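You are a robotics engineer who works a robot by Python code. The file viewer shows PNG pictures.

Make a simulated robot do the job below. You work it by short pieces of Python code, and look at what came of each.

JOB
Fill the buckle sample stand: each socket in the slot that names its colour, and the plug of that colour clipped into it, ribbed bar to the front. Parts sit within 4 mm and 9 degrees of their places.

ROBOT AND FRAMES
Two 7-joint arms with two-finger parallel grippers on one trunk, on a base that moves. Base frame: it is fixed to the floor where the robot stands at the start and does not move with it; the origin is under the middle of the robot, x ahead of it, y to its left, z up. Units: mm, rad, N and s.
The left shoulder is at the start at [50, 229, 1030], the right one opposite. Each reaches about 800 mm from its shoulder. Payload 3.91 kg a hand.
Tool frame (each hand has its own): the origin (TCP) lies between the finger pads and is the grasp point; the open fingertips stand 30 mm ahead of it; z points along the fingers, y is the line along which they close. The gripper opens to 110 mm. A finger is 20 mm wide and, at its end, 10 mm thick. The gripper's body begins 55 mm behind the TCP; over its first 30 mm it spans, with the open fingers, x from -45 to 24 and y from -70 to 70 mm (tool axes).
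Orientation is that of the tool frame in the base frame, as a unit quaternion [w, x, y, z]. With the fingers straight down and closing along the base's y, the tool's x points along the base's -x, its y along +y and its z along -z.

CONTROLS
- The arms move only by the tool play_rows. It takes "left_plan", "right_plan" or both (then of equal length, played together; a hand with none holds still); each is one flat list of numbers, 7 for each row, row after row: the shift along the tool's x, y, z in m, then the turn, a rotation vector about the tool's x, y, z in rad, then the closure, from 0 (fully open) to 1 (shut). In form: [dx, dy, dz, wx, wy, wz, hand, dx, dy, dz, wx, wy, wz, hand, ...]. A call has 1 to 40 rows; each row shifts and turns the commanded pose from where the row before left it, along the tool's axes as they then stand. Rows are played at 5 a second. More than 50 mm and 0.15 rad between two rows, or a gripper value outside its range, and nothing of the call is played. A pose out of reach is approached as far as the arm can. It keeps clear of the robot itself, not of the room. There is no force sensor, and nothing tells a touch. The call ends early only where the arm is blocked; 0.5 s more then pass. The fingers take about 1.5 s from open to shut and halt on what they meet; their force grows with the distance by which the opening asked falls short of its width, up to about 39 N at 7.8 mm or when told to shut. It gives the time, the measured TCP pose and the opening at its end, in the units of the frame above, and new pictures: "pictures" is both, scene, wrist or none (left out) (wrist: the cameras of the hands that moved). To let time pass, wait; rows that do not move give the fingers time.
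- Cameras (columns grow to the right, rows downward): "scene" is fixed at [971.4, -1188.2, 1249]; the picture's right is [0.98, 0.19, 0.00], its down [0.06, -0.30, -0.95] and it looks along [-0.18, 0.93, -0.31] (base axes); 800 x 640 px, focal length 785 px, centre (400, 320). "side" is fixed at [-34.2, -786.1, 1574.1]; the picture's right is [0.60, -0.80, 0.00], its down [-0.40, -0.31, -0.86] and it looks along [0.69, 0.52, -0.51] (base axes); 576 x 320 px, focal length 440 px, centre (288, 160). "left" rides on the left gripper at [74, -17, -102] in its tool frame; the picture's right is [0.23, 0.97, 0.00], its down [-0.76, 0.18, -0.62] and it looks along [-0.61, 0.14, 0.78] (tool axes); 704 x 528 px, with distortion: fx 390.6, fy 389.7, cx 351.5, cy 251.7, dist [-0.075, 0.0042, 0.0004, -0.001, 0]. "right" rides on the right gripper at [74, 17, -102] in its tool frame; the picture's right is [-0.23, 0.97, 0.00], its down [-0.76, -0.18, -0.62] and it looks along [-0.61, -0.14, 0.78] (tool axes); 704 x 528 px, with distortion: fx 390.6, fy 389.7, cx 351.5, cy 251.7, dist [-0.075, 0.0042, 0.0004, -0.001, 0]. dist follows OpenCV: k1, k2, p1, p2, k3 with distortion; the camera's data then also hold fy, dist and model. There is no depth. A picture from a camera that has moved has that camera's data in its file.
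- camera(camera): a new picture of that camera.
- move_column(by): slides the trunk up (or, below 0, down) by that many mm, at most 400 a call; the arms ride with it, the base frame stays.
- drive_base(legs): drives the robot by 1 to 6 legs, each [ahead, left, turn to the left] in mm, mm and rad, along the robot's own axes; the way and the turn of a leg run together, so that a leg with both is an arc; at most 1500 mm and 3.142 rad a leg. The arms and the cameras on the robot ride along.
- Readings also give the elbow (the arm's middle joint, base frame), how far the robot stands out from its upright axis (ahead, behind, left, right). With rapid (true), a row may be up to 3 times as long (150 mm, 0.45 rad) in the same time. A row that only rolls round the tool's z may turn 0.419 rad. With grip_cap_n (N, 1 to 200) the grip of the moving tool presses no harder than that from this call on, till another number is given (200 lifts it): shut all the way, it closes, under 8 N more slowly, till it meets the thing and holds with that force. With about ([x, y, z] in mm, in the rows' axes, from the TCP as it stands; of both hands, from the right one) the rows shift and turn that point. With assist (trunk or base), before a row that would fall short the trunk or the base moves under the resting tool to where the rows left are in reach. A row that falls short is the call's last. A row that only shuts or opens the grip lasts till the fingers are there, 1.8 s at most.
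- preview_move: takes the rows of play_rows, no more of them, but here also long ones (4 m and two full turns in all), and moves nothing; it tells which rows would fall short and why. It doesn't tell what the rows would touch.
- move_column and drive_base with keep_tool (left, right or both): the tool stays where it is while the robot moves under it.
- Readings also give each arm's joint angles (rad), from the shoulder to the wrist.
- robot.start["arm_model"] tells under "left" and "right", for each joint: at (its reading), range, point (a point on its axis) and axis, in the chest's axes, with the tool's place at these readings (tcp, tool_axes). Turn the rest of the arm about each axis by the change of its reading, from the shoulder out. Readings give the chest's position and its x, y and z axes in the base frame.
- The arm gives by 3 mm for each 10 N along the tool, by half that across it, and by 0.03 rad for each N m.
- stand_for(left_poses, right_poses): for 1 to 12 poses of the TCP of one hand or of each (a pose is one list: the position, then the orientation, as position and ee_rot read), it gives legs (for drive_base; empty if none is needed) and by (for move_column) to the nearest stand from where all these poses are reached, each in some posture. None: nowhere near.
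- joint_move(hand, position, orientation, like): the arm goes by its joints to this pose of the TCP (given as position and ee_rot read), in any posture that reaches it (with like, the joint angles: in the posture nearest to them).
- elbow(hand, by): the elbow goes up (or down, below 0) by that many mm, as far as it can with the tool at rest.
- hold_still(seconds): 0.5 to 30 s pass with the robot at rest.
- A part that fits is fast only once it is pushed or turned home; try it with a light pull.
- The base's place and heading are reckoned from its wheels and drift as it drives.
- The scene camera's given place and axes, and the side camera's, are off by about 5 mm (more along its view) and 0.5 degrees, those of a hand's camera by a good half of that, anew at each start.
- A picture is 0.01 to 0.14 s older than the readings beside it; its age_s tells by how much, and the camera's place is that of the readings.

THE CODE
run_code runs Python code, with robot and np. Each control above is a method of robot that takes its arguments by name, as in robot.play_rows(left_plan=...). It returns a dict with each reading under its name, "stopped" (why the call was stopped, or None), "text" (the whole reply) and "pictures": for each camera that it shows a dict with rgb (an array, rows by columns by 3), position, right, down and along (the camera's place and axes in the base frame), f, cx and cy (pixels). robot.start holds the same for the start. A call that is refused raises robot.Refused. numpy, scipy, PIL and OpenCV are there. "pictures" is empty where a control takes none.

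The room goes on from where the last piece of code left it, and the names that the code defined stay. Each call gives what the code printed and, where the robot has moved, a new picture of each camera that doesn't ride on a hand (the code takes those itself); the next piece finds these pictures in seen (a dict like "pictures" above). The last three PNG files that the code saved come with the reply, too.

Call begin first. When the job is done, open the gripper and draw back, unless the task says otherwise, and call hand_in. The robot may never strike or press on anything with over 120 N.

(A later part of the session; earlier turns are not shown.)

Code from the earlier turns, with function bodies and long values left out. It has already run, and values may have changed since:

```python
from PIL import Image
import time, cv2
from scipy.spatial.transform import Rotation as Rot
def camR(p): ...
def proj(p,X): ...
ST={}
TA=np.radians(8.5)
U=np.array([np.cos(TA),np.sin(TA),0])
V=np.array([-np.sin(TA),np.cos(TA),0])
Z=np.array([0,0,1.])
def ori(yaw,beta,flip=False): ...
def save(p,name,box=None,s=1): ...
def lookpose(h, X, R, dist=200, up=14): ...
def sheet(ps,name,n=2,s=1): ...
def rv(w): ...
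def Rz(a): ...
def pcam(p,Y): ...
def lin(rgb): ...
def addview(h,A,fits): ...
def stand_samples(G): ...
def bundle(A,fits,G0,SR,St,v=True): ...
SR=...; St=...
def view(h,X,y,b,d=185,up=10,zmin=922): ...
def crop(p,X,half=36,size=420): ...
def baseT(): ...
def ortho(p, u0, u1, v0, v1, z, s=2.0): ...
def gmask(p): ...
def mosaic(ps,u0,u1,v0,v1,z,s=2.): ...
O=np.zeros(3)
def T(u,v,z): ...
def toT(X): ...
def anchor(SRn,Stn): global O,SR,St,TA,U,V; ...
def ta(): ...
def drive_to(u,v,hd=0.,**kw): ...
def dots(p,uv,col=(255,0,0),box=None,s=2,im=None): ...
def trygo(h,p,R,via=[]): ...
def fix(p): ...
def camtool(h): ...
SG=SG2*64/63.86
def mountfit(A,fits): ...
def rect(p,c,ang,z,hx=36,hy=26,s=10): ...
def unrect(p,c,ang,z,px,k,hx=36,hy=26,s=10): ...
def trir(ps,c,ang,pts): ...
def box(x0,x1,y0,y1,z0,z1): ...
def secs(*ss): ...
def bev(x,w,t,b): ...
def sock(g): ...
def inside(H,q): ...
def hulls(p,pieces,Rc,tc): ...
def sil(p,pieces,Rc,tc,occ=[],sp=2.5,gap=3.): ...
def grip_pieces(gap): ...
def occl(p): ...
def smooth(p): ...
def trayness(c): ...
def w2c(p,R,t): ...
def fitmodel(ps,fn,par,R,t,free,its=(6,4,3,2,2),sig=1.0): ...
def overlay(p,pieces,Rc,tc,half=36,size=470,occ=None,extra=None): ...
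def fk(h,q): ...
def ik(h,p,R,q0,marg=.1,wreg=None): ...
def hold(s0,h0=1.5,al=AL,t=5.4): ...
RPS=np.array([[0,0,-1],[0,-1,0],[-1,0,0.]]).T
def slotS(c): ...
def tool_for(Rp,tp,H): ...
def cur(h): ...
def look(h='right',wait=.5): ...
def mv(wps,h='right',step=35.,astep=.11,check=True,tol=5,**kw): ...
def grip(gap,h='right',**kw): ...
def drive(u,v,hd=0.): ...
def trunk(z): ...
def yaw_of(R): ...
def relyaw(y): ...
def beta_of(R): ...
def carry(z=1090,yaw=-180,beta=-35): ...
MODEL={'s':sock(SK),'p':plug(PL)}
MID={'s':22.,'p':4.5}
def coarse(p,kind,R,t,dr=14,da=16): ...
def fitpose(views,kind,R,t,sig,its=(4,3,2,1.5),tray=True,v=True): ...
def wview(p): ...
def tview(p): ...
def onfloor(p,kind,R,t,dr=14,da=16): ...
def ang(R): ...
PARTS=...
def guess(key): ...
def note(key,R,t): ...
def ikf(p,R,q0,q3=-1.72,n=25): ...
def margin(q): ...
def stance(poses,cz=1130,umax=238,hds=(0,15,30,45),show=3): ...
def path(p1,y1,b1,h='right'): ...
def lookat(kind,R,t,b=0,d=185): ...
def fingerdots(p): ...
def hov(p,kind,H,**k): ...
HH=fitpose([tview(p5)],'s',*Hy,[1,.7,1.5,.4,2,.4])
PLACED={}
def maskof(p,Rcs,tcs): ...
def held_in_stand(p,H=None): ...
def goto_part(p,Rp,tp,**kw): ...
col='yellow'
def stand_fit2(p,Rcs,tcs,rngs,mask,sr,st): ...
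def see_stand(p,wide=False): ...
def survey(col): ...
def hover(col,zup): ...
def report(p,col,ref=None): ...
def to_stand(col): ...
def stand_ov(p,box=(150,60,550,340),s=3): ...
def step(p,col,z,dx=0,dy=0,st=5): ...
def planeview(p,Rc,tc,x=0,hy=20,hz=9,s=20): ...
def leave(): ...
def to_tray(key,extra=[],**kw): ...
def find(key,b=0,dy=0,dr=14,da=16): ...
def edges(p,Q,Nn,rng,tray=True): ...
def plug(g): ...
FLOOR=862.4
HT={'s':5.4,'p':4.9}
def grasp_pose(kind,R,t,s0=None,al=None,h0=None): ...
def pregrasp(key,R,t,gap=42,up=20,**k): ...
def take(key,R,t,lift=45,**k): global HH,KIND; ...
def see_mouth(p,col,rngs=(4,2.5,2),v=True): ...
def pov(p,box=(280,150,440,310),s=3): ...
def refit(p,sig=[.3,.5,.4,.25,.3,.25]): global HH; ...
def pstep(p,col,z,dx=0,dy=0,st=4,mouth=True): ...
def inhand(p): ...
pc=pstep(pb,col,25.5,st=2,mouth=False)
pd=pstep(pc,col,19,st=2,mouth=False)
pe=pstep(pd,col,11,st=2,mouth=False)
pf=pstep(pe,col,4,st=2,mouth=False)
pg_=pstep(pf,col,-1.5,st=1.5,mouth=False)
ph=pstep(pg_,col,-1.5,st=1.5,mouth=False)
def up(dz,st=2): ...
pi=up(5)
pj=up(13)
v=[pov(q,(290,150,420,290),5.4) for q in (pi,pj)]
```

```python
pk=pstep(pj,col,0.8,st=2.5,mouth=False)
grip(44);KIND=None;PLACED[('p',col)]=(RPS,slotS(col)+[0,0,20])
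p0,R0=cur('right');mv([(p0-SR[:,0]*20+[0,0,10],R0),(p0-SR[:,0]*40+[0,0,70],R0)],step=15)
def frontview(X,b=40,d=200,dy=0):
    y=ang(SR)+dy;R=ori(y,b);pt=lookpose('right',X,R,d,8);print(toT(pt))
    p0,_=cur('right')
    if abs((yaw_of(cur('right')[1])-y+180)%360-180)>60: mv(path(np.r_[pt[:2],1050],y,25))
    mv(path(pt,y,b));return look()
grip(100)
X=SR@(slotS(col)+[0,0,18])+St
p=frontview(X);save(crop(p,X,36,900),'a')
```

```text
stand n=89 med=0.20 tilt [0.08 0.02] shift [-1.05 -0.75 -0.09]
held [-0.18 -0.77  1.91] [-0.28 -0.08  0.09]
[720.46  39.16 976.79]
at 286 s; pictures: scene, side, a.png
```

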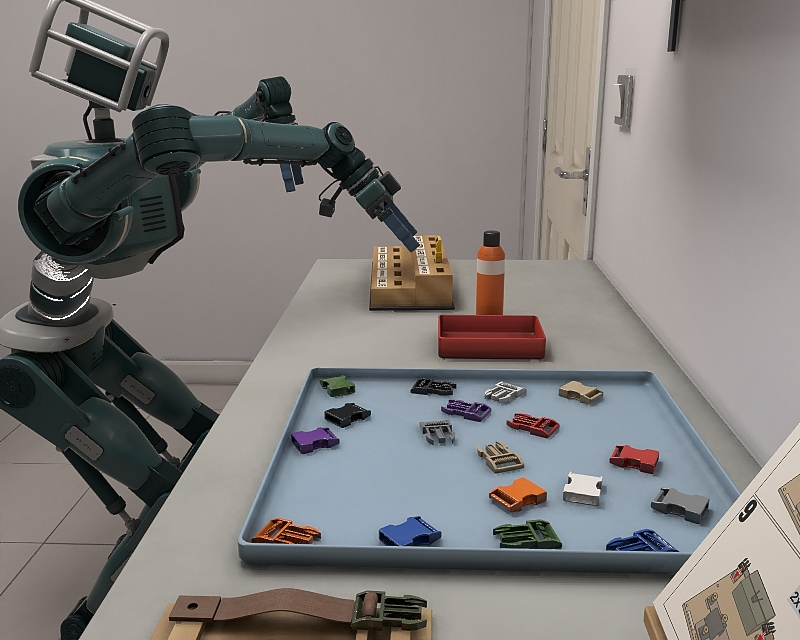

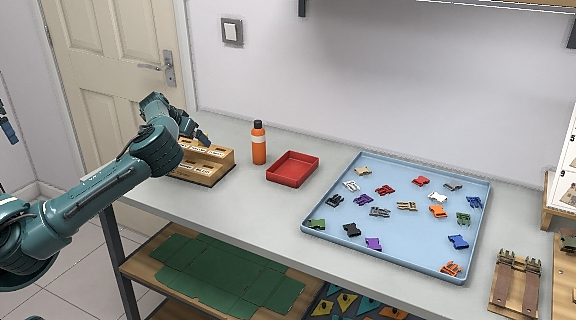

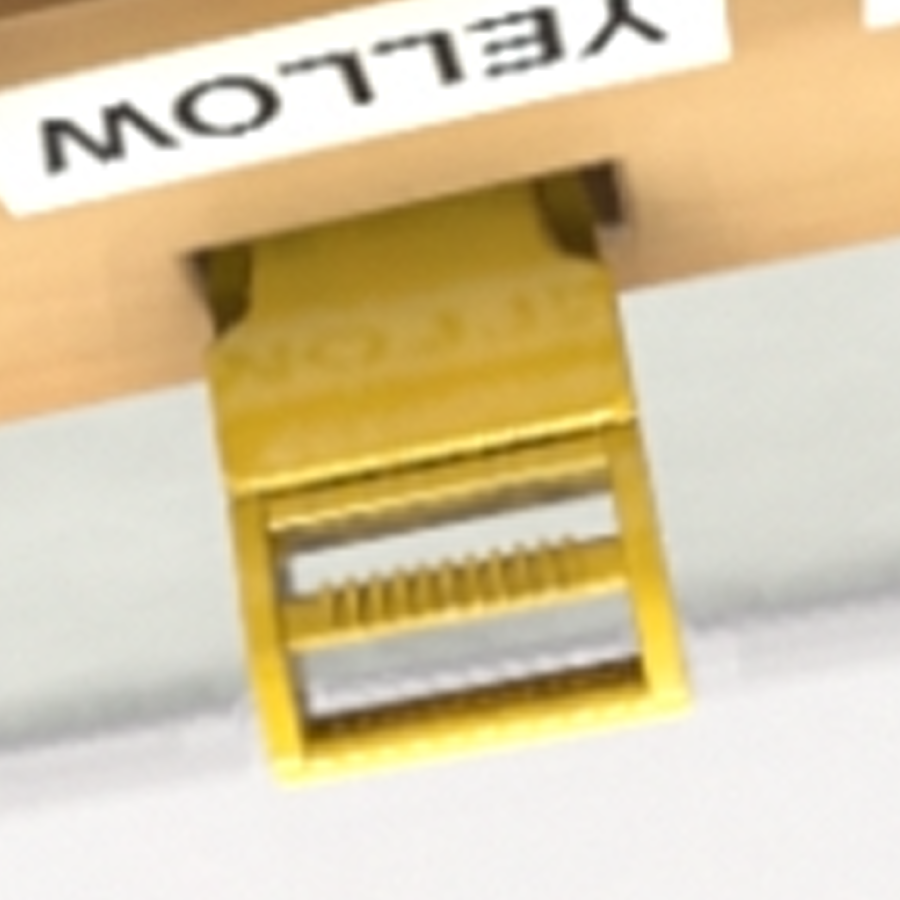

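```python
MZ=19.5;GONE={('s','yellow'),('p','yellow')}
def footprints(pg,Rg,gap,zs=(FLOOR+1,FLOOR+11)):
    """outline of each finger below height z, as polygons"""
    out=[]
    for s in(-1,1):
        P=np.array([[x,s*(gap/2+th),z] for x in(-10,10) for z in np.arange(30,-20,-1.) for th in(0,11 if z>8 else 19)])@Rg.T+pg
        P=P[P[:,2]<=zs[1]];out.append(cv2.convexHull(P[:,:2].astype(np.float32))[:,0])
    return out
def partpoly(kind,R,t):
    return cv2.convexHull((np.concatenate(MODEL[kind])@R.T+t)[:,:2].astype(np.float32))[:,0]
def pdist(A_,B_):
    dense=lambda Q:np.concatenate([np.linspace(a,b,12) for a,b in zip(Q,np.roll(Q,-1,0))])
    return min(min(-cv2.pointPolygonTest(B_.astype(np.float32),(float(x),float(y)),True) for x,y in dense(A_)),min(-cv2.pointPolygonTest(A_.astype(np.float32),(float(x),float(y)),True) for x,y in dense(B_)))
def clearance(key,pg,Rg,gap):
    F=footprints(pg,Rg,gap);d=[(min(pdist(f,partpoly(k[0],*guess(k))) for f in F),k) for k in PARTS if k!=key and k not in GONE and np.linalg.norm(guess(k)[1][:2]-pg[:2])<120]
    return sorted(d)[:2]
def planpic(p,pg,Rg,gap,half=70,s=3.3,z=None,zs=None):
    c=toT(pg+Rg[:,2]*30);z=z or FLOOR+8;im,_,_=ortho(p,c[0]-half,c[0]+half,c[1]-half,c[1]+half,z,s);im=np.ascontiguousarray(im)
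    for zz,colr in ((FLOOR+11,(255,0,0)),(FLOOR+20,(255,255,0))):
        for f in footprints(pg,Rg,gap,(0,zz)):
            q=toT(np.c_[f,0*f[:,0]]);cv2.polylines(im,[np.round(np.c_[(c[1]+half-q[:,1])*s,(c[0]+half-q[:,0])*s]).astype(np.int32)],True,colr,1,cv2.LINE_AA)
    return im
def fetch(key,gap=42,**kw):
    to_tray(key,**kw);grip(80);p1,R,t=find(key,b=-8);pg,Rg=grasp_pose(key[0],R,t)
    print('clear',clearance(key,pg,Rg,gap));return p1,R,t,[overlay(p1,MODEL[key[0]],*w2c(p1,R,t),size=462),planpic(p1,pg,Rg,gap)]
p0,R0=cur('right');mv([(p0+[0,0,70],R0)]);trunk(1130)
b,Rb,hd=baseT();mv(path(b+Rb@[470,-200,1090],hd-60,20))
key=('s','white');col='white'
p1,R,t,ims=fetch(key);sheet(ims,'a')
```

```text
(np.float64(0.43), 238, -640, 30, [1.63, 0.74, -1.72, 1.01, -1.48, 1.5, 2.57])
base [ 186.87 -654.47] 29.7 None
base [ 239.83 -644.01] 30.0 None
coarse 0.48 fit n=160/226 med=0.27 drot [-0.03  0.21  0.06] dpos [ 0.26 -0.06 -0.46]
('s', 'white') (np.float64(927.9), np.float64(-655.9), np.float64(74.1)) z 867.34
clear [(-1.1752969620405374, ('s', 'orange')), (24.766304048436908, ('s', 'grey'))]
at 313 s; pictures: scene, side, a.png
```

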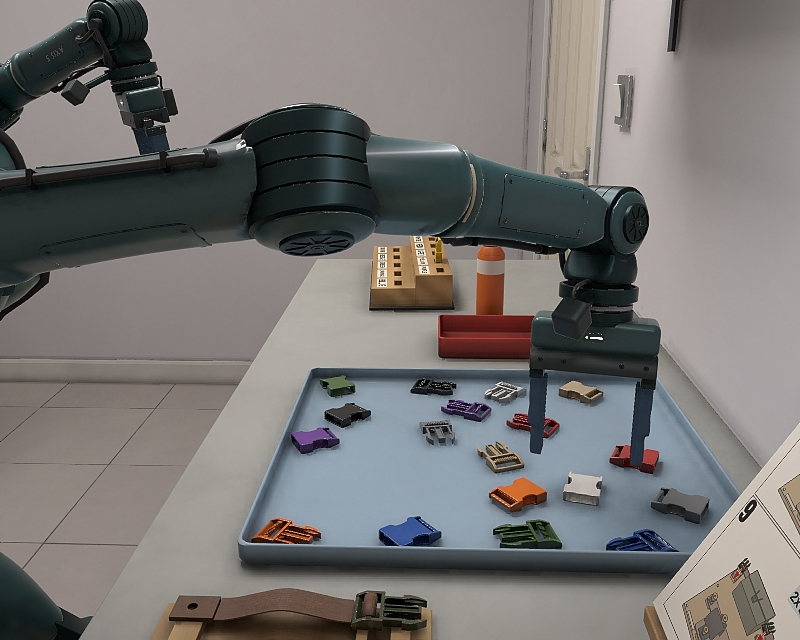

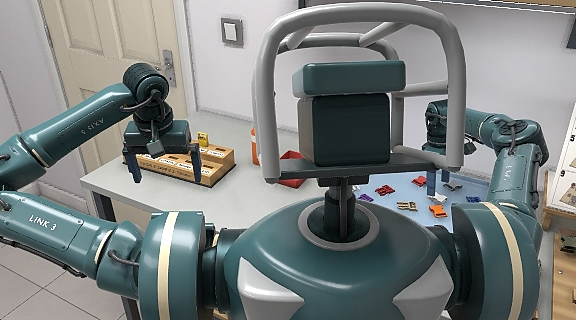

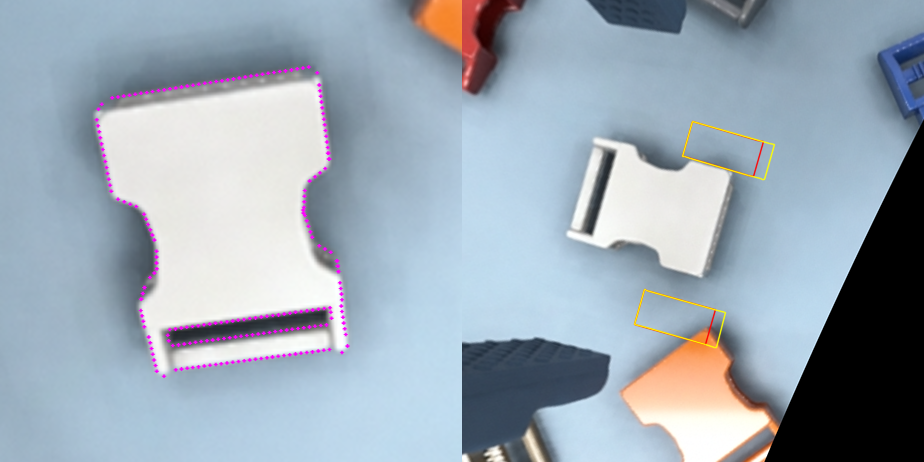

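```python
def ortho(p,u0,u1,v0,v1,z,s=2.):
    uu,vv=np.meshgrid(np.arange(u1,u0,-1/s),np.arange(v1,v0,-1/s),indexing='ij')
    X=O+uu[...,None]*U+vv[...,None]*V+z*Z
    Y=(X-p['position'])@camR(p);uv=pcam(p,Y).astype(np.float32)
    return cv2.remap(p['rgb'],uv[...,0],uv[...,1],cv2.INTER_CUBIC),uv,Y
def neighbours(p,key,rad=100):
    c=np.array(PARTS[key][:2])
    for k in PARTS:
        if k==key or k in GONE or np.linalg.norm(np.array(PARTS[k][:2])-c)>rad: continue
        R,t=guess(k);uv=proj(p,t+R[:,0]*MID[k[0]])
        if not(15<uv[0]<690 and 8<uv[1]<300): continue
        try:
            sc,R,t=coarse(p,k[0],R,t,9,8)
            if sc<.12: continue
            R,t=fitpose([wview(p)],k[0],R,t,[.2,.2,5,3,3,.3],v=False);print(round(sc,2),end=' ');note(k,R,t)
        except Exception as e: print(k,'nofit')
neighbours(p1,key);pg,Rg=grasp_pose('s',R,t)
for g in (42,38,36): print(g,clearance(key,pg,Rg,g))
save(planpic(p1,pg,Rg,38,60,6),'a')
```

```text
0.21 ('s', 'orange') (np.float64(863.7), np.float64(-673.9), np.float64(-143.7)) z 867.9
0.42 ('s', 'grey') (np.float64(1009.9), np.float64(-682.6), np.float64(148.9)) z 867.61
0.13 ('p', 'beige') (np.float64(851.4), np.float64(-594.5), np.float64(113.1)) z 867.3
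42 [(-1.0614275240444433, ('s', 'orange')), (28.817301778434683, ('s', 'grey'))]
38 [(0.49854155805218664, ('s', 'orange')), (30.8173037090653, ('s', 'grey'))]
36 [(1.4985459235525591, ('s', 'orange')), (31.81728971147506, ('s', 'grey'))]
at 313 s; pictures: a.png
```

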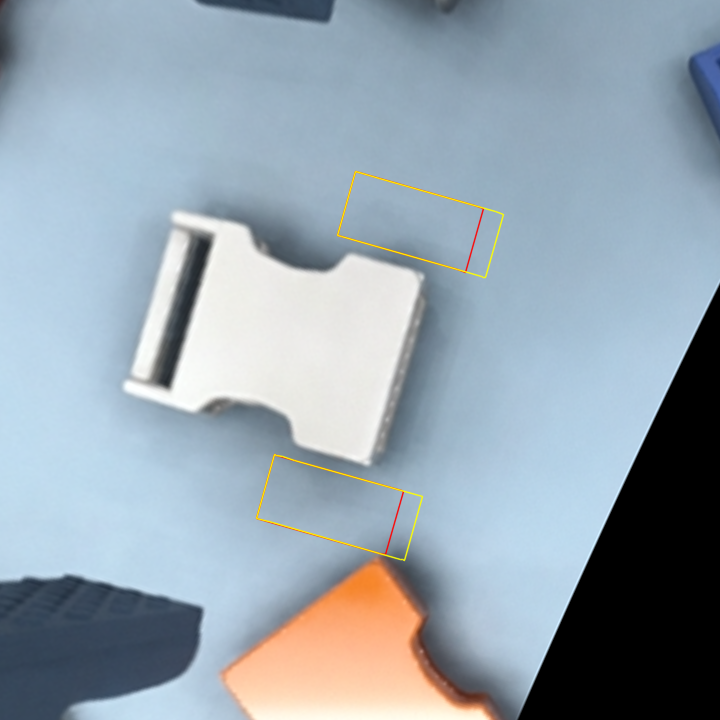

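```python
def take(key,R,t,lift=45,dy=0,**k):
    global HH,KIND
    kind=key[0];pg,Rg=grasp_pose(kind,R,t,**k);pg=pg+R[:,1]*dy
    mv([(pg+[0,0,12],Rg),(pg,Rg)],step=6)
    p3=look();H3=fitpose([tview(p3)],kind,Rg.T@R,Rg.T@(t-pg),[.3,.3,3,1,1,.5])
    if np.abs(H3[1]-Rg.T@(t-pg)).max()>2.5: save(hov(p3,kind,H3),'a');raise RuntimeError('part not where planned')
    g=grip(0);mv([(pg+[0,0,lift],Rg)],step=12)
    p5=look();Rl=H3[0]@Rz(-np.arcsin(H3[0][1,0]))
    HH=fitpose([tview(p5)],kind,Rl,H3[1]*[1,0,1],[1,.7,1.5,.5,2,.5]);KIND=kind
    print('gap',g,p5['gap'],'held at',HH[1],'planned',Rg.T@(t-pg))
    if not 30<p5['gap']<34: raise RuntimeError('odd gap')
    return p3,H3,p5
def see_stand(p,wide=False):
    Rcs,tcs=w2c(p,SR,St)
    if wide:
        P,N,Kd_=stand_samples(SG);I=smooth(p);lab=I[...,2]-.75*I[...,0];m=maskof(p,Rcs,tcs);best=(-1e9,)
        P1,N1=P[Kd_==1],N[Kd_==1]
        g=lambda q:np.where(m[np.clip(q[...,1].astype(int),0,527),np.clip(q[...,0].astype(int),0,703)]&(q[...,0]>0)&(q[...,0]<703)&(q[...,1]>0),lab[np.clip(np.round(q[...,1]).astype(int),0,527),np.clip(np.round(q[...,0]).astype(int),0,703)],np.nan)
        d=np.array([[x,y,0] for x in np.arange(-21,21.1,1.5) for y in np.arange(-24,24.1,1.5)])
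        for a in np.arange(-2,2.1,1):
            Ra=Rz(np.radians(a))
            sc=np.nansum(g(pcam(p,(((P1-1.2*N1)@Ra.T)[None]+d[:,None])@Rcs.T+tcs))-g(pcam(p,(((P1+1.8*N1)@Ra.T)[None]+d[:,None])@Rcs.T+tcs)),1);k=sc.argmax()
            if sc[k]>best[0]: best=(sc[k],Rcs@Ra,Rcs@d[k]+tcs)
        _,Rcs,tcs=best
    Rcs,tcs,e,m=stand_fit2(p,Rcs,tcs,(6,4,3,2.5),maskof(p,Rcs,tcs),np.array([.15,.15,1. if wide else .2]),np.array([5,5,1.]) if wide else 1.0);p['cs']=(Rcs,tcs);p['se']=e
    Rc=camR(p);Rw,tw=Rc@Rcs,Rc@tcs+p['position']
    print(f'[stand {len(e[0])} {m:.2f} {((tw-St)@SR).round(1)}]',end=' ')
    if len(e[0])<(60 if wide else MINN[0]) or m>.45: raise RuntimeError('poor stand fit')
    if wide: anchor(Rw,tw)
    Rct,tct=camtool(p['hand']);p['ts']=(Rct@Rcs,Rct@tcs+tct)
    return p['ts']
MINN=[14]
def hoff(p,ref): return held_in_stand(p)[1]-ref
def away(back=20):
    p0,R0=cur('right');mv([(p0-SR[:,0]*back*.4+[0,0,14],R0),(p0-SR[:,0]*back+[0,0,60],R0)],step=15)
def put_socket(col):
    global KIND,LAST
    p=hover(col,58);LAST=[p];ref=slotS(col)
    for i in range(4):
        p=step(p,col,46.5)
        if np.abs(hoff(p,ref)[:2]).max()<.8: break
    LAST.append(p)
    for z in (39,30,20):
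        p=step(p,col,z,st=3);LAST.append(p)
        if hoff(p,ref)[2]>z+2.2: raise RuntimeError('socket held up')
    grip(44);KIND=None;PLACED[('s',col)]=(RPS,ref+[0,0,MZ]);GONE.add(('s',col))
    p0,R0=cur('right');mv([(p0+[0,0,12],R0)],step=6)
    q=look();see_stand(q);see_mouth(q,col);away()
    return [pov(LAST[1]),pov(LAST[-1]),pov(q)]
p2,R,t=pregrasp(key,R,t,38)
p3,H3,p5=take(key,R,t,dy=-.8)
ims=[hov(p3,'s',H3),hov(p5,'s',HH)];sheet(ims,'b')
ps=to_stand(col);sheet(put_socket(col),'a',3)
```

```text
coarse 0.55 fit n=158/166 med=0.21 drot [ 0.02  0.14 -0.21] dpos [0.38 0.37 0.21]
fit n=168/170 med=0.25 drot [0.07 0.28 0.32] dpos [-0.67 -0.06  0.77]
('s', 'white') (np.float64(927.5), np.float64(-656.1), np.float64(74.2)) z 868.32
fit n=152/178 med=0.24 drot [ 0.05  0.46 -0.24] dpos [-0.19  0.21  0.08]
fit n=68/100 med=0.08 drot [-0.12 -0.82  0.13] dpos [-0.53 -0.23 -0.29]
gap 32.1 32.1 held at [ 6.6  -0.23 27.3 ] planned [ 5.85  0.8  27.36]
base [ 82.68 417.13] 0.3 None
[stand 279 0.11 [-1.5  6.8  0.8]] anchor shift [-2.    6.64  0.79] 0.56
[stand 62 0.13 [-0.3  0.5 -0.7]] held [-0.09 -0.1  58.13] [ 0.07 -0.05 -0.01]
[stand 64 0.16 [-0.2  0.3 -0.8]] held [ 0.19 -0.45 46.74] [ 0.07  0.02 -0.07]
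[stand 62 0.14 [-0.8  0.2  0. ]] held [ 0.1  -0.18 39.76] [ 0.11 -0.1  -0.03]
[stand 59 0.16 [-0.6  0.9 -0.1]] held [ 0.36 -0.65 32.05] [ 0.1  -0.5  -0.01]
[stand 64 0.14 [-0.9  0.   0.8]] held [ 0.7   0.89 18.55] [-0.33  0.14 -0.07]
[stand 63 0.16 [1.  0.4 0.5]] mouth n=44 med=0.30 [-0.37  0.59 19.5 ] yaw 0.14
at 353 s; pictures: scene, side, b.png, a.png
```

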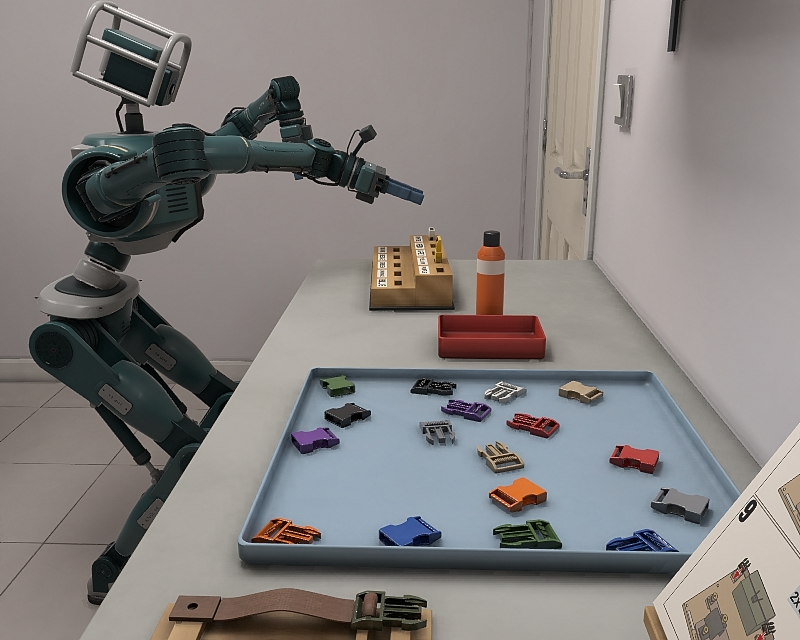

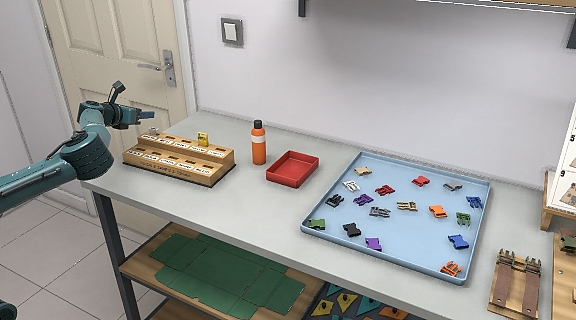

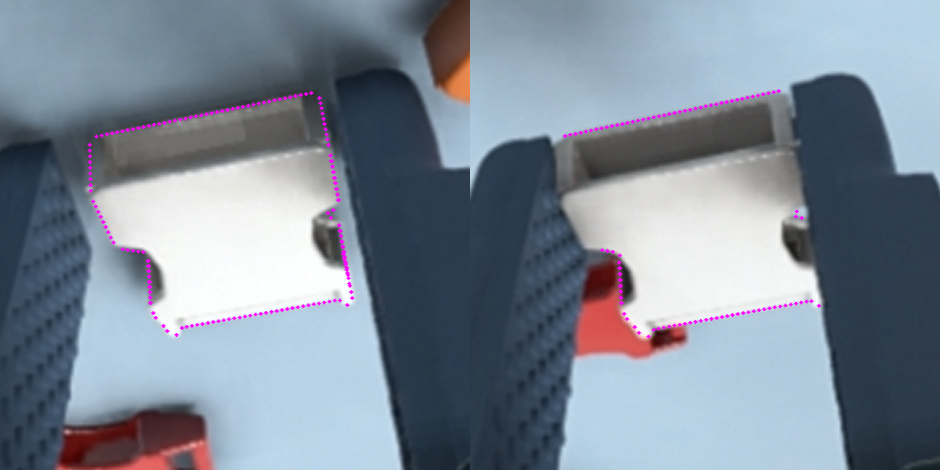

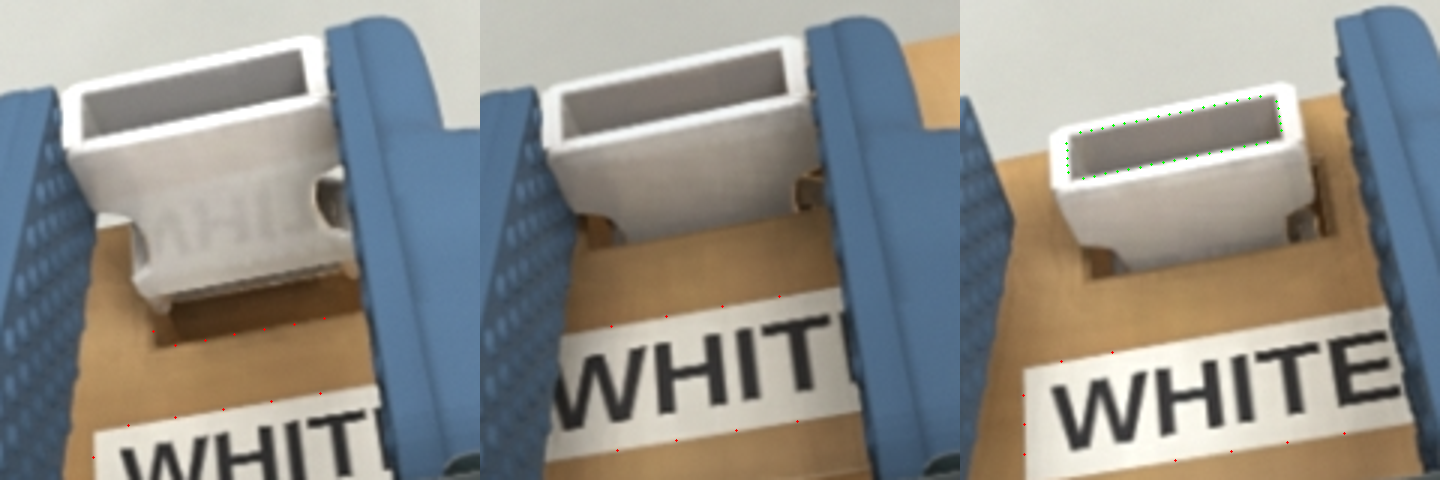

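```python
def gpose(kind,R,t,s0,al,rev=False,h0=1.5):
    if rev: t=t+R[:,0]*(44. if kind=='s' else 0.);R=R@Rz(np.pi)
    return grasp_pose(kind,R,t,s0=s0,al=al,h0=h0)
def tpose(kind,u,v,a,z=None):
    R=Rz(TA+np.radians(a));return R,T(u,v,z or FLOOR+HT[kind])-R[:,0]*MID[kind]
def goto_stance(st):
    if st is None: raise RuntimeError('no stance')
    u,v,hd=st;b=toT(baseT()[0])
    if abs(baseT()[2]-ta()-hd)>3 and (b[0]<200 or abs(b[1]-v)>150): drive(min(u,190),v,hd)
    drive(u,v,hd)
def lookpart(key,yaw,b,dr=14,da=16):
    R,t=guess(key);Rl=ori(yaw,b);pl=lookpose('right',t+R[:,0]*MID[key[0]],Rl,185,12);pl[2]=max(pl[2],928);p0,_=cur('right')
    if p0[2]>980: mv(path(pl+[0,0,60],yaw,b));mv([(pl,Rl)])
    else: mv(path(pl,yaw,b))
    p=look();R,t=onfloor(p,key[0],R,t,dr,da);note(key,R,t);return p,R,t
def reloc_look(key,G,tg,gap=40,b=None,drive_=True,**kw):
    kind=key[0];R,t=guess(key);pg,Rg=gpose(kind,R,t,*G);b=G[1]-10 if b is None else b
    Rl=ori(yaw_of(Rg),b);pl=lookpose('right',t+R[:,0]*MID[kind],Rl,185,12);pl[2]=max(pl[2],928)
    if drive_: goto_stance(stance([(pl,Rl),(pg,Rg),gpose(kind,*tpose(kind,*tg),*G)],show=1,**kw))
    grip(90);p,R,t=lookpart(key,yaw_of(Rg),b);neighbours(p,key);pg,Rg=gpose(kind,R,t,*G)
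    print('clear',clearance(key,pg,Rg,gap),'at target',clearance(key,*gpose(kind,*tpose(kind,*tg),*G),44))
    return p,R,t,[overlay(p,MODEL[kind],*w2c(p,R,t),size=462),planpic(p,pg,Rg,gap)]
def reloc(key,R,t,G,tg,gap=40,dy=0,lift=40):
    kind=key[0];grip(gap);pg,Rg=gpose(kind,R,t,*G);mv([(pg+[0,0,25],Rg)],step=20)
    p=look();R,t=onfloor(p,kind,R,t,4,4);pg,Rg=gpose(kind,R,t,*G);pg=pg+Rg[:,1]*dy
    mv([(pg+[0,0,14],Rg),(pg,Rg)],step=6);q=look();g=grip(0);print('gap',g)
    mv([(pg+[0,0,lift],Rg)],step=12);q2=look()
    ims=[overlay(p,MODEL[kind],*w2c(p,R,t),size=350),q['rgb'][100:330,230:470].repeat(1,0),q2['rgb'][100:330,230:470]]
    if not 29<ST['right_finger_gap']<34: sheet(ims,'a',3);raise RuntimeError('odd gap')
    R2,t2=tpose(kind,*tg,z=t[2]);p2,Rg2=gpose(kind,R2,t2,*G)
    mv(path(p2+[0,0,lift],yaw_of(Rg2),beta_of(Rg2)),step=25);look(wait=0);mv([(p2+[0,0,8],Rg2),(p2+[0,0,.2],Rg2)],step=8)
    grip(44);mv([(p2+[0,0,45],Rg2)],step=15);PARTS[key]=tuple(tg);return ims
leave();key=('s','purple');col='purple';G=(26,0);tg=(725,-635,-10)
p1,R,t,ims=reloc_look(key,G,tg);sheet(ims,'a')
```

```text
(np.float64(0.43), 238, -528, 0, [1.57, 0.48, -1.72, 1.53, -1.56, 1.42, -1.92])
base [ 240.14 -518.23] 0.7 None
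coarse 0.48 fit n=166/219 med=0.14 drot [-0.03  0.01  1.02] dpos [ 0.16 -0.4  -0.09]
('s', 'purple') (np.float64(658.6), np.float64(-565.7), np.float64(30.0)) z 867.71
0.39 ('s', 'black') (np.float64(686.0), np.float64(-498.6), np.float64(46.5)) z 867.73
clear [(13.701554523475584, ('s', 'black')), (83.8622434642907, ('p', 'grey'))] at target [(51.084912356948806, ('p', 'grey'))]
at 375 s; pictures: scene, side, a.png
```

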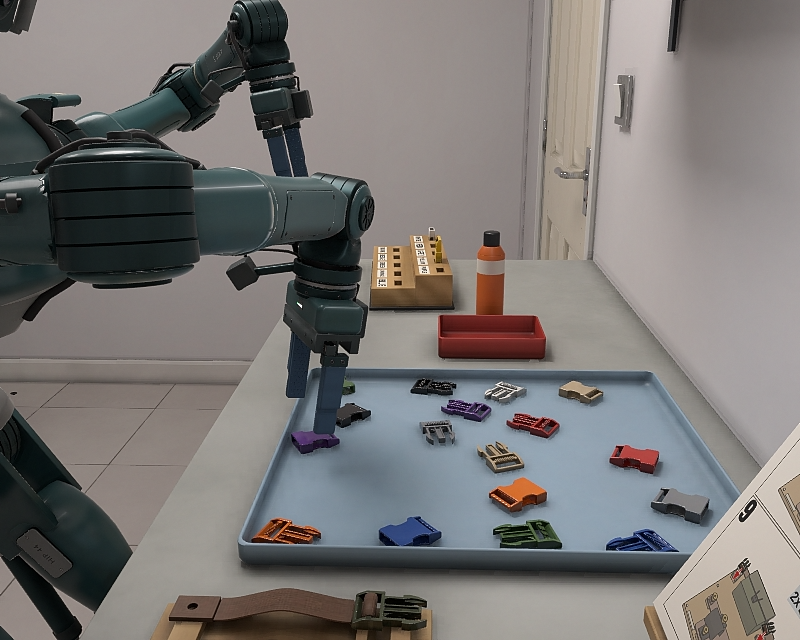

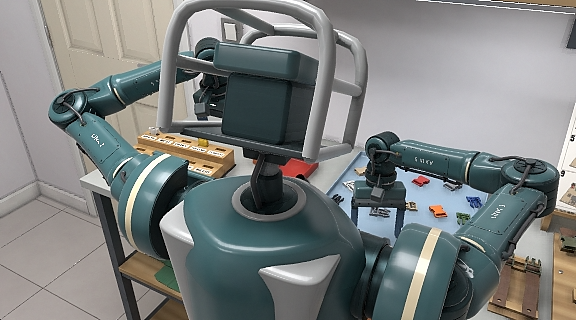

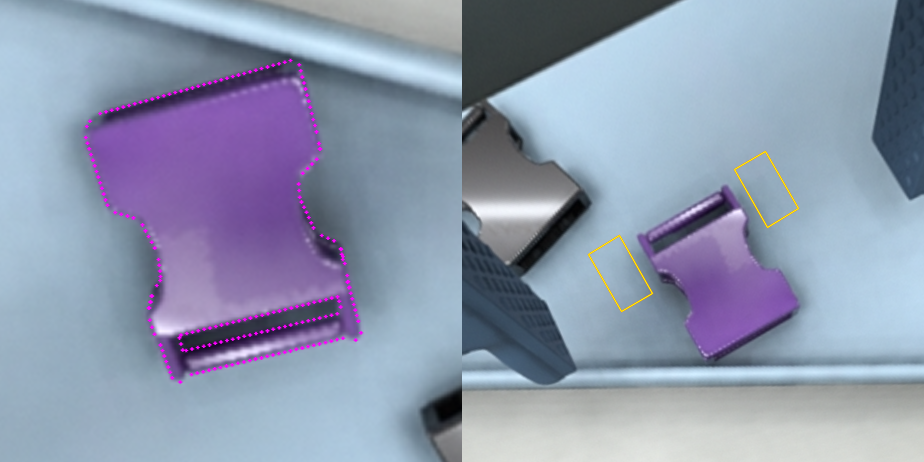

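```python
ims=reloc(key,R,t,G,tg)
p1,R,t=find(key,b=-5,dr=6,da=6)
p2,R,t=pregrasp(key,R,t,42)
p3,H3,p5=take(key,R,t)
sheet(ims+[hov(p5,'s',HH,size=350)],'b',4)
ps=to_stand(col);sheet(put_socket(col),'a',3)
```

```text
coarse 0.47 fit n=190/251 med=0.15 drot [ 0.07  0.12 -0.13] dpos [ 0.16 -0.62 -0.26]
gap 31.3
coarse 0.46 fit n=156/215 med=0.18 drot [ 0.04  0.21 -0.59] dpos [ 0.33 -0.13 -0.5 ]
('s', 'purple') (np.float64(722.5), np.float64(-633.9), np.float64(-10.6)) z 867.3
coarse 0.6 fit n=169/170 med=0.11 drot [0.07 0.08 0.26] dpos [-0.14 -0.69  0.09]
fit n=169/169 med=0.11 drot [0.05 0.07 0.  ] dpos [-0.09  0.01  0.11]
('s', 'purple') (np.float64(725.3), np.float64(-634.0), np.float64(-10.3)) z 867.51
fit n=126/177 med=0.15 drot [-0.02 -0.15  0.14] dpos [0.08 0.96 0.18]
fit n=102/102 med=0.09 drot [-0.53  0.38 -0.25] dpos [0.45 0.11 0.1 ]
gap 32.3 32.3 held at [ 5.25  0.11 27.27] planned [ 5.85 -0.   27.36]
Traceback (most recent call last):
  File "code53", line 7, in <module>
    ps=to_stand(col);sheet(put_socket(col),'a',3)
  File "code34", line 40, in to_stand
    carry()
    ~~~~~^^
  File "code27", line 43, in carry
    mv(path(b+Rb@[470,-200,z],hd+yaw,beta))
    ~~^^^^^^^^^^^^^^^^^^^^^^^^^^^^^^^^^^^^^
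  File "code27", line 15, in mv
    CUR.pop(h);raise RuntimeError(f"off by {e} {w} {r['stopped']} {ST[h+'_joint angles']}")
               ^^^^^^^^^^^^^^^^^^^^^^^^^^^^^^^^^^^^^^^^^^^^^^^^^^^^^^^^^^^^^^^^^^^^^^^^^^^^
RuntimeError: off by [ 3.49 -3.56 -0.6 ] [ 0.05 -0.19 -0.23] None [1.915, 0.956, -1.564, 2.128, -1.817, 1.475, 1.189]
at 402 s; pictures: scene, side, b.png
```

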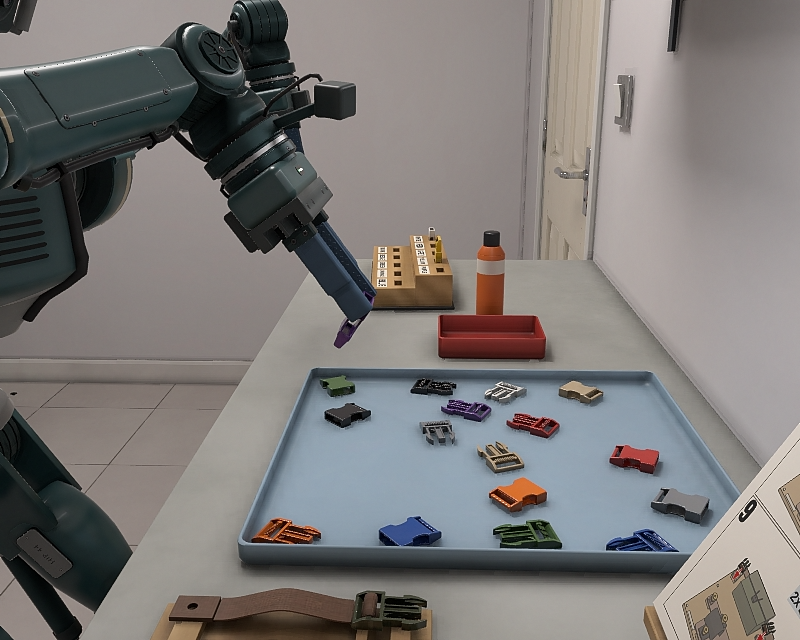

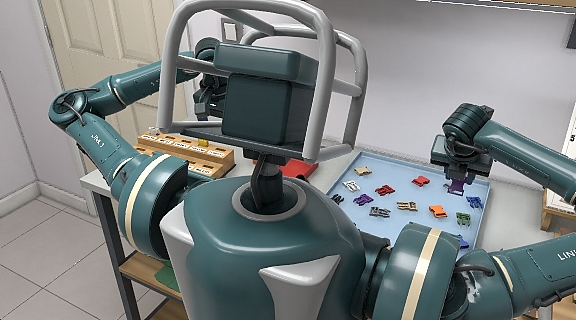

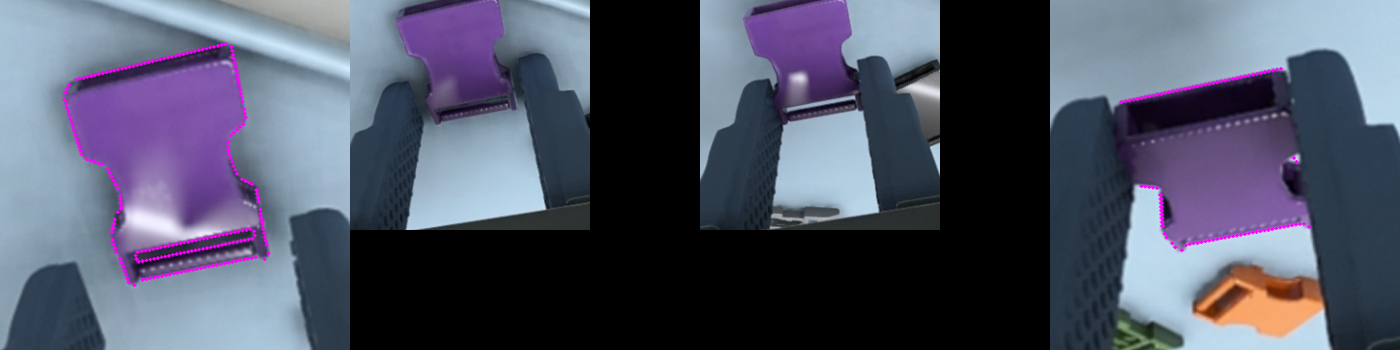

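```python
mv.__defaults__=('right',35.,.11,True,8)
ps=to_stand(col);sheet(put_socket(col),'a',3)
leave();key=('p','purple')
p1,R,t,ims=fetch(key);neighbours(p1,key);print(clearance(key,*grasp_pose('p',R,t),42));sheet(ims,'b')
```

```text
base [113.14 125.54] 1.4 None
[stand 260 0.14 [-1.3  0.5  0.6]] anchor shift [-1.36  0.39  0.55] 0.64
[stand 68 0.10 [-0.7  1.   0. ]] held [-0.65 -0.09 56.83] [ 0.27 -0.12  0.17]
[stand 70 0.13 [-0.6  0.3 -0.1]] held [ 0.22  1.07 47.17] [-0.29 -0.12  0.17]
[stand 70 0.12 [-0.  -0.3  0.2]] held [-0.54 -0.67 46.54] [ 0.07 -0.11 -0.17]
[stand 67 0.11 [-0.3 -0.8  0.3]] held [-0.12  0.65 38.42] [ 0.12 -0.06 -0.17]
[stand 62 0.13 [ 0.6  0.2 -0.7]] held [ 0.66 -0.61 30.97] [-0.2   0.16  0.21]
[stand 67 0.10 [-1.1 -0.2 -0.8]] held [ 0.88  1.05 19.29] [-0.23  0.28  0.17]
[stand 61 0.20 [-1.1 -0.1  0.3]] mouth n=44 med=0.14 [-0.28  0.72 19.5 ] yaw -0.48
(np.float64(0.44), 238, -379, 15, [1.65, 0.71, -1.72, 1.37, -1.49, 1.48, 1.29])
base [ 193.12 -368.41] 15.4 None
base [ 235.53 -380.94] 15.2 None
coarse 0.33 fit n=264/398 med=0.24 drot [-0.09  0.09  1.48] dpos [ 0.64 -0.49 -0.36]
('p', 'purple') (np.float64(821.8), np.float64(-477.8), np.float64(155.5)) z 866.94
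clear [(10.98177755368026, ('p', 'white')), (15.124085412189892, ('p', 'grey'))]
0.25 ('p', 'black') (np.float64(784.0), np.float64(-412.4), np.float64(-12.8)) z 867.34
0.25 ('p', 'grey') (np.float64(790.6), np.float64(-537.7), np.float64(-78.5)) z 867.57
0.45 ('p', 'white') (np.float64(870.8), np.float64(-424.7), np.float64(-127.6)) z 867.33
[(8.474950401439783, ('p', 'white')), (12.704148888820527, ('p', 'grey'))]
at 441 s; pictures: scene, side, a.png, b.png
```

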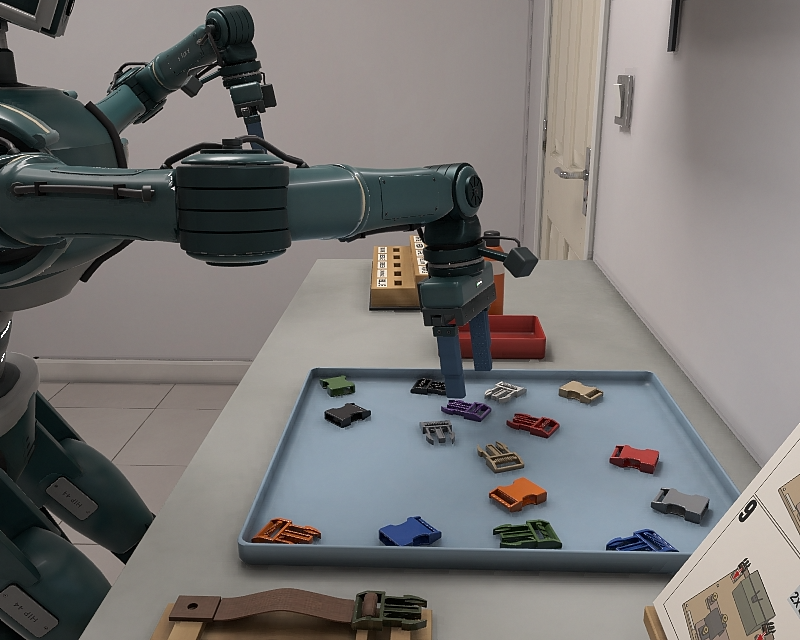

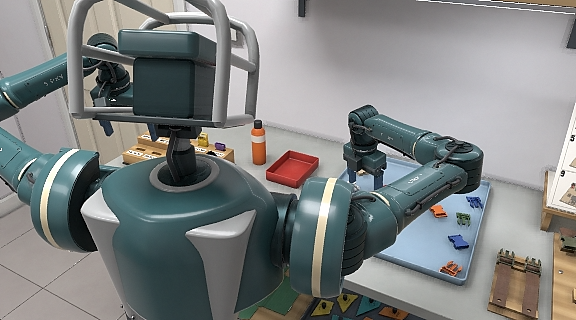

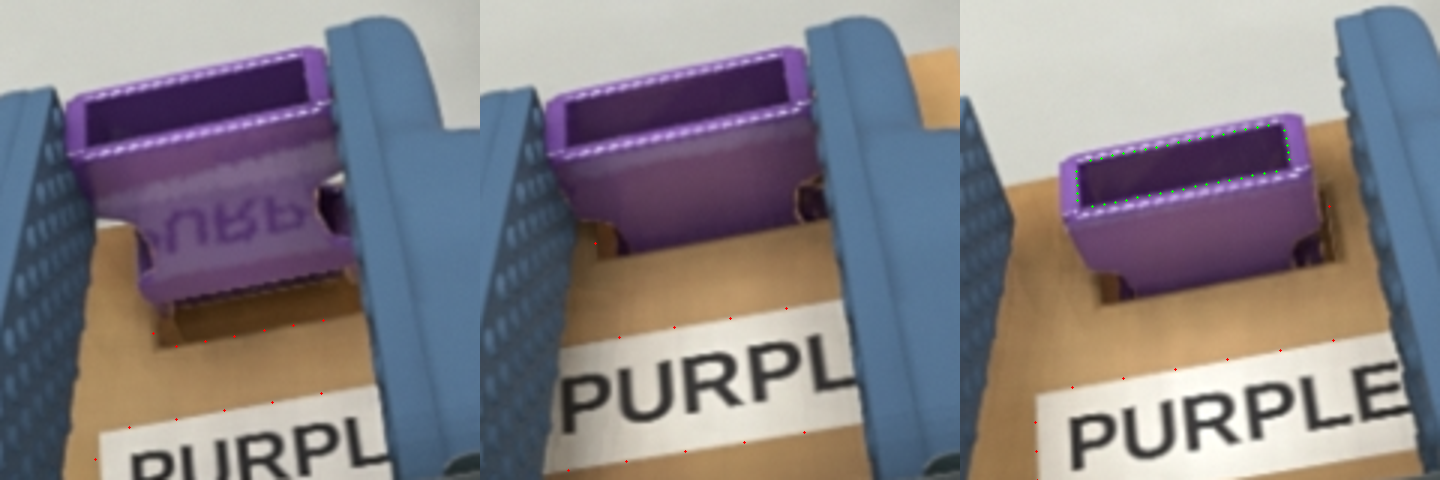

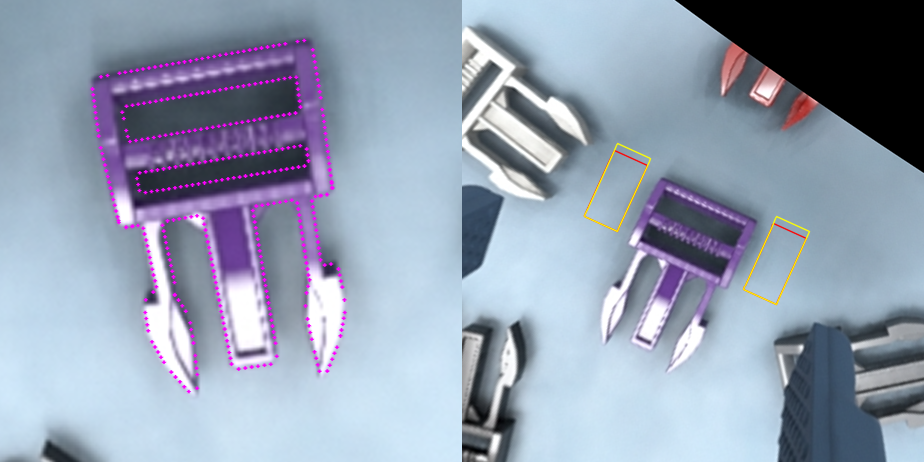

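```python
SV={}
def servo(p,Rp,tp,K=(.5,.5,.5),st=3,mouth=None):
    Rh,th=held_in_stand(p);Rb,tb=Rh,th
    if 'tgt' in SV:
        R0,t0=SV['tgt'];tb=t0+np.array(K)*(th-t0);Rb=rv(min(K[0],.4)*Rot.from_matrix(Rh@R0.T).as_rotvec())@R0
    dR=Rp@Rb.T;goto_part(p,dR@Rh,th+tp-tb,step=st,astep=.03,tol=10);SV['tgt']=(Rp,np.array(tp,float))
    q=look();see_stand(q)
    if mouth: see_mouth(q,mouth,(2.5,2))
    return q
def put_plug(col,bias=0.):
    global KIND,LAST
    p=hover(col,MZ+31+10);see_mouth(p,col);refit(p);LAST=[p];SV.clear();m=[PLACED[('s',col)][1].copy()]
    def go_(p,z,K=(.5,.5,.5),mouth=False,st=3,dx=0):
        R,t=PLACED[('s',col)];q=servo(p,rv(.5*Rot.from_matrix(R@RPS.T).as_rotvec())@RPS,t+[bias+dx,0,z],K,st,col if mouth else None)
        e=hoff(q,PLACED[('s',col)][1]);print('z',z,'->',e);return q,e
    p,e=go_(p,35.5,mouth=True)
    for i in range(5):
        p,e=go_(p,33,mouth=True)
        if abs(e[0]-bias)<.55 and abs(e[1])<1: break
    LAST.append(p);ims=[pov(p)]
    p,e=go_(p,27.5,st=1.5);LAST.append(p);ims.append(pov(p))
    if e[2]>29.4: sheet(ims,'a',3);raise RuntimeError('tips held up')
    return finish_plug(col,p,ims)
def finish_plug(col,p,ims):
    global KIND
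    R,t=PLACED[('s',col)]
    def go_(p,z,st=2.5):
        q=servo(p,SV['tgt'][0],np.r_[SV['tgt'][1][:2],t[2]+z],(0,0,0),st);e=hoff(q,t);print('z',z,'->',e);LAST.append(q);return q,e
    for z,lim in ((23,26),(14,18),(5,8.5)):
        p,e=go_(p,z)
        if e[2]>lim: ims.append(pov(p));sheet(ims,'a',3);raise RuntimeError('plug held up')
    p,e=go_(p,-3.5,1.5);ims.append(pov(p))
    if e[2]>2.2: sheet(ims,'a',3);raise RuntimeError('plug not home')
    zh=e[2];p,e=go_(p,11);k=KIND;KIND=None;ims.append(stand_ov(p,(290,160,410,280),4));KIND=k
    p,e=go_(p,zh-1)
    grip(44);KIND=None;PLACED[('p',col)]=(RPS,t);GONE.add(('p',col))
    p0,R0=cur('right');mv([(p0-SR[:,0]*14+[0,0,10],R0)],step=7);q=look();ims.append(np.array(Image.fromarray(q['rgb']).crop((280,130,440,290)).resize((480,480),Image.BICUBIC)));away()
    return ims
p2,R,t=pregrasp(key,R,t,42)
p3,H3,p5=take(key,R,t,h0=-.8)
def tipinfo(H):
    c=(np.array([10,0,30])-H[1])@H[0];print('fingertip corner in the part frame',c)
tipinfo(H3);tipinfo(HH)
ims0=[hov(p5,'p',HH,size=480)]
ps=to_stand(col);sheet(ims0+put_plug(col),'a',3)
```

```text
coarse 0.39 fit n=246/307 med=0.15 drot [-0.04 -0.24 -0.08] dpos [-0.74  0.47  0.63]
fit n=246/308 med=0.13 drot [-0.02 -0.06 -0.  ] dpos [-0.25  0.04  0.32]
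('p', 'purple') (np.float64(822.7), np.float64(-477.7), np.float64(155.4)) z 867.89
fit n=240/320 med=0.18 drot [-0.05  0.09  0.13] dpos [-0.27  0.17 -1.46]
fit n=232/251 med=0.12 drot [0.14 0.03 0.4 ] dpos [ 0.59 -0.03 -0.05]
gap 32.3 32.3 held at [-12.17  -0.03  31.61] planned [-12.24  -0.    30.06]
fingertip corner in the part frame [-21.25  -0.1   -4.2 ]
fingertip corner in the part frame [-21.84   0.18  -4.16]
base [120.99 146.76] 0.3 None
[stand 242 0.12 [1.7 5.6 0.6]] anchor shift [1.36 5.68 0.56] 0.58
[stand 35 0.13 [-0.1  0.6  0.1]] held [-1.68 -0.13 59.9 ] [-0.09 -0.16  0.26]
mouth n=36 med=0.22 [-0.59  0.2  19.5 ] yaw -0.79
fit n=244/252 med=0.24 drot [-0.03 -0.54  0.03] dpos [ 0.13  0.04 -0.13]
[stand 26 0.08 [-0.1  0.3  0.2]] mouth n=35 med=0.19 [-0.49  0.22 19.5 ] yaw -0.9
z 35.5 -> [ 0.15 -0.48 36.82]
[stand 40 0.09 [-0.1 -0.9 -0.6]] mouth n=31 med=0.23 [-0.34  0.   19.5 ] yaw -0.9
z 33 -> [ 0.19 -0.37 32.87]
[stand 40 0.12 [ 1.1 -0.8 -0.5]] z 27.5 -> [ 0.14  0.15 27.66]
[stand 40 0.10 [-0.5 -1.4 -1.6]] z 23 -> [ 0.75 -0.14 24.14]
[stand 40 0.13 [ 1.3 -0.4 -0.1]] z 14 -> [ 0.83  0.04 14.73]
[stand 54 0.20 [-0.1  0.  -0.3]] z 5 -> [0.54 0.04 6.03]
[stand 53 0.19 [-0.  -0.9 -0.8]] z -3.5 -> [0.09 0.67 1.16]
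[stand 58 0.15 [ 0.2 -0.4 -1.3]] z 11 -> [0.36 0.22 9.9 ]
[stand 53 0.20 [ 0.5 -0.9 -0.9]] z 0.1582896489454555 -> [0.21 0.44 1.62]
at 481 s; pictures: scene, side, a.png
```

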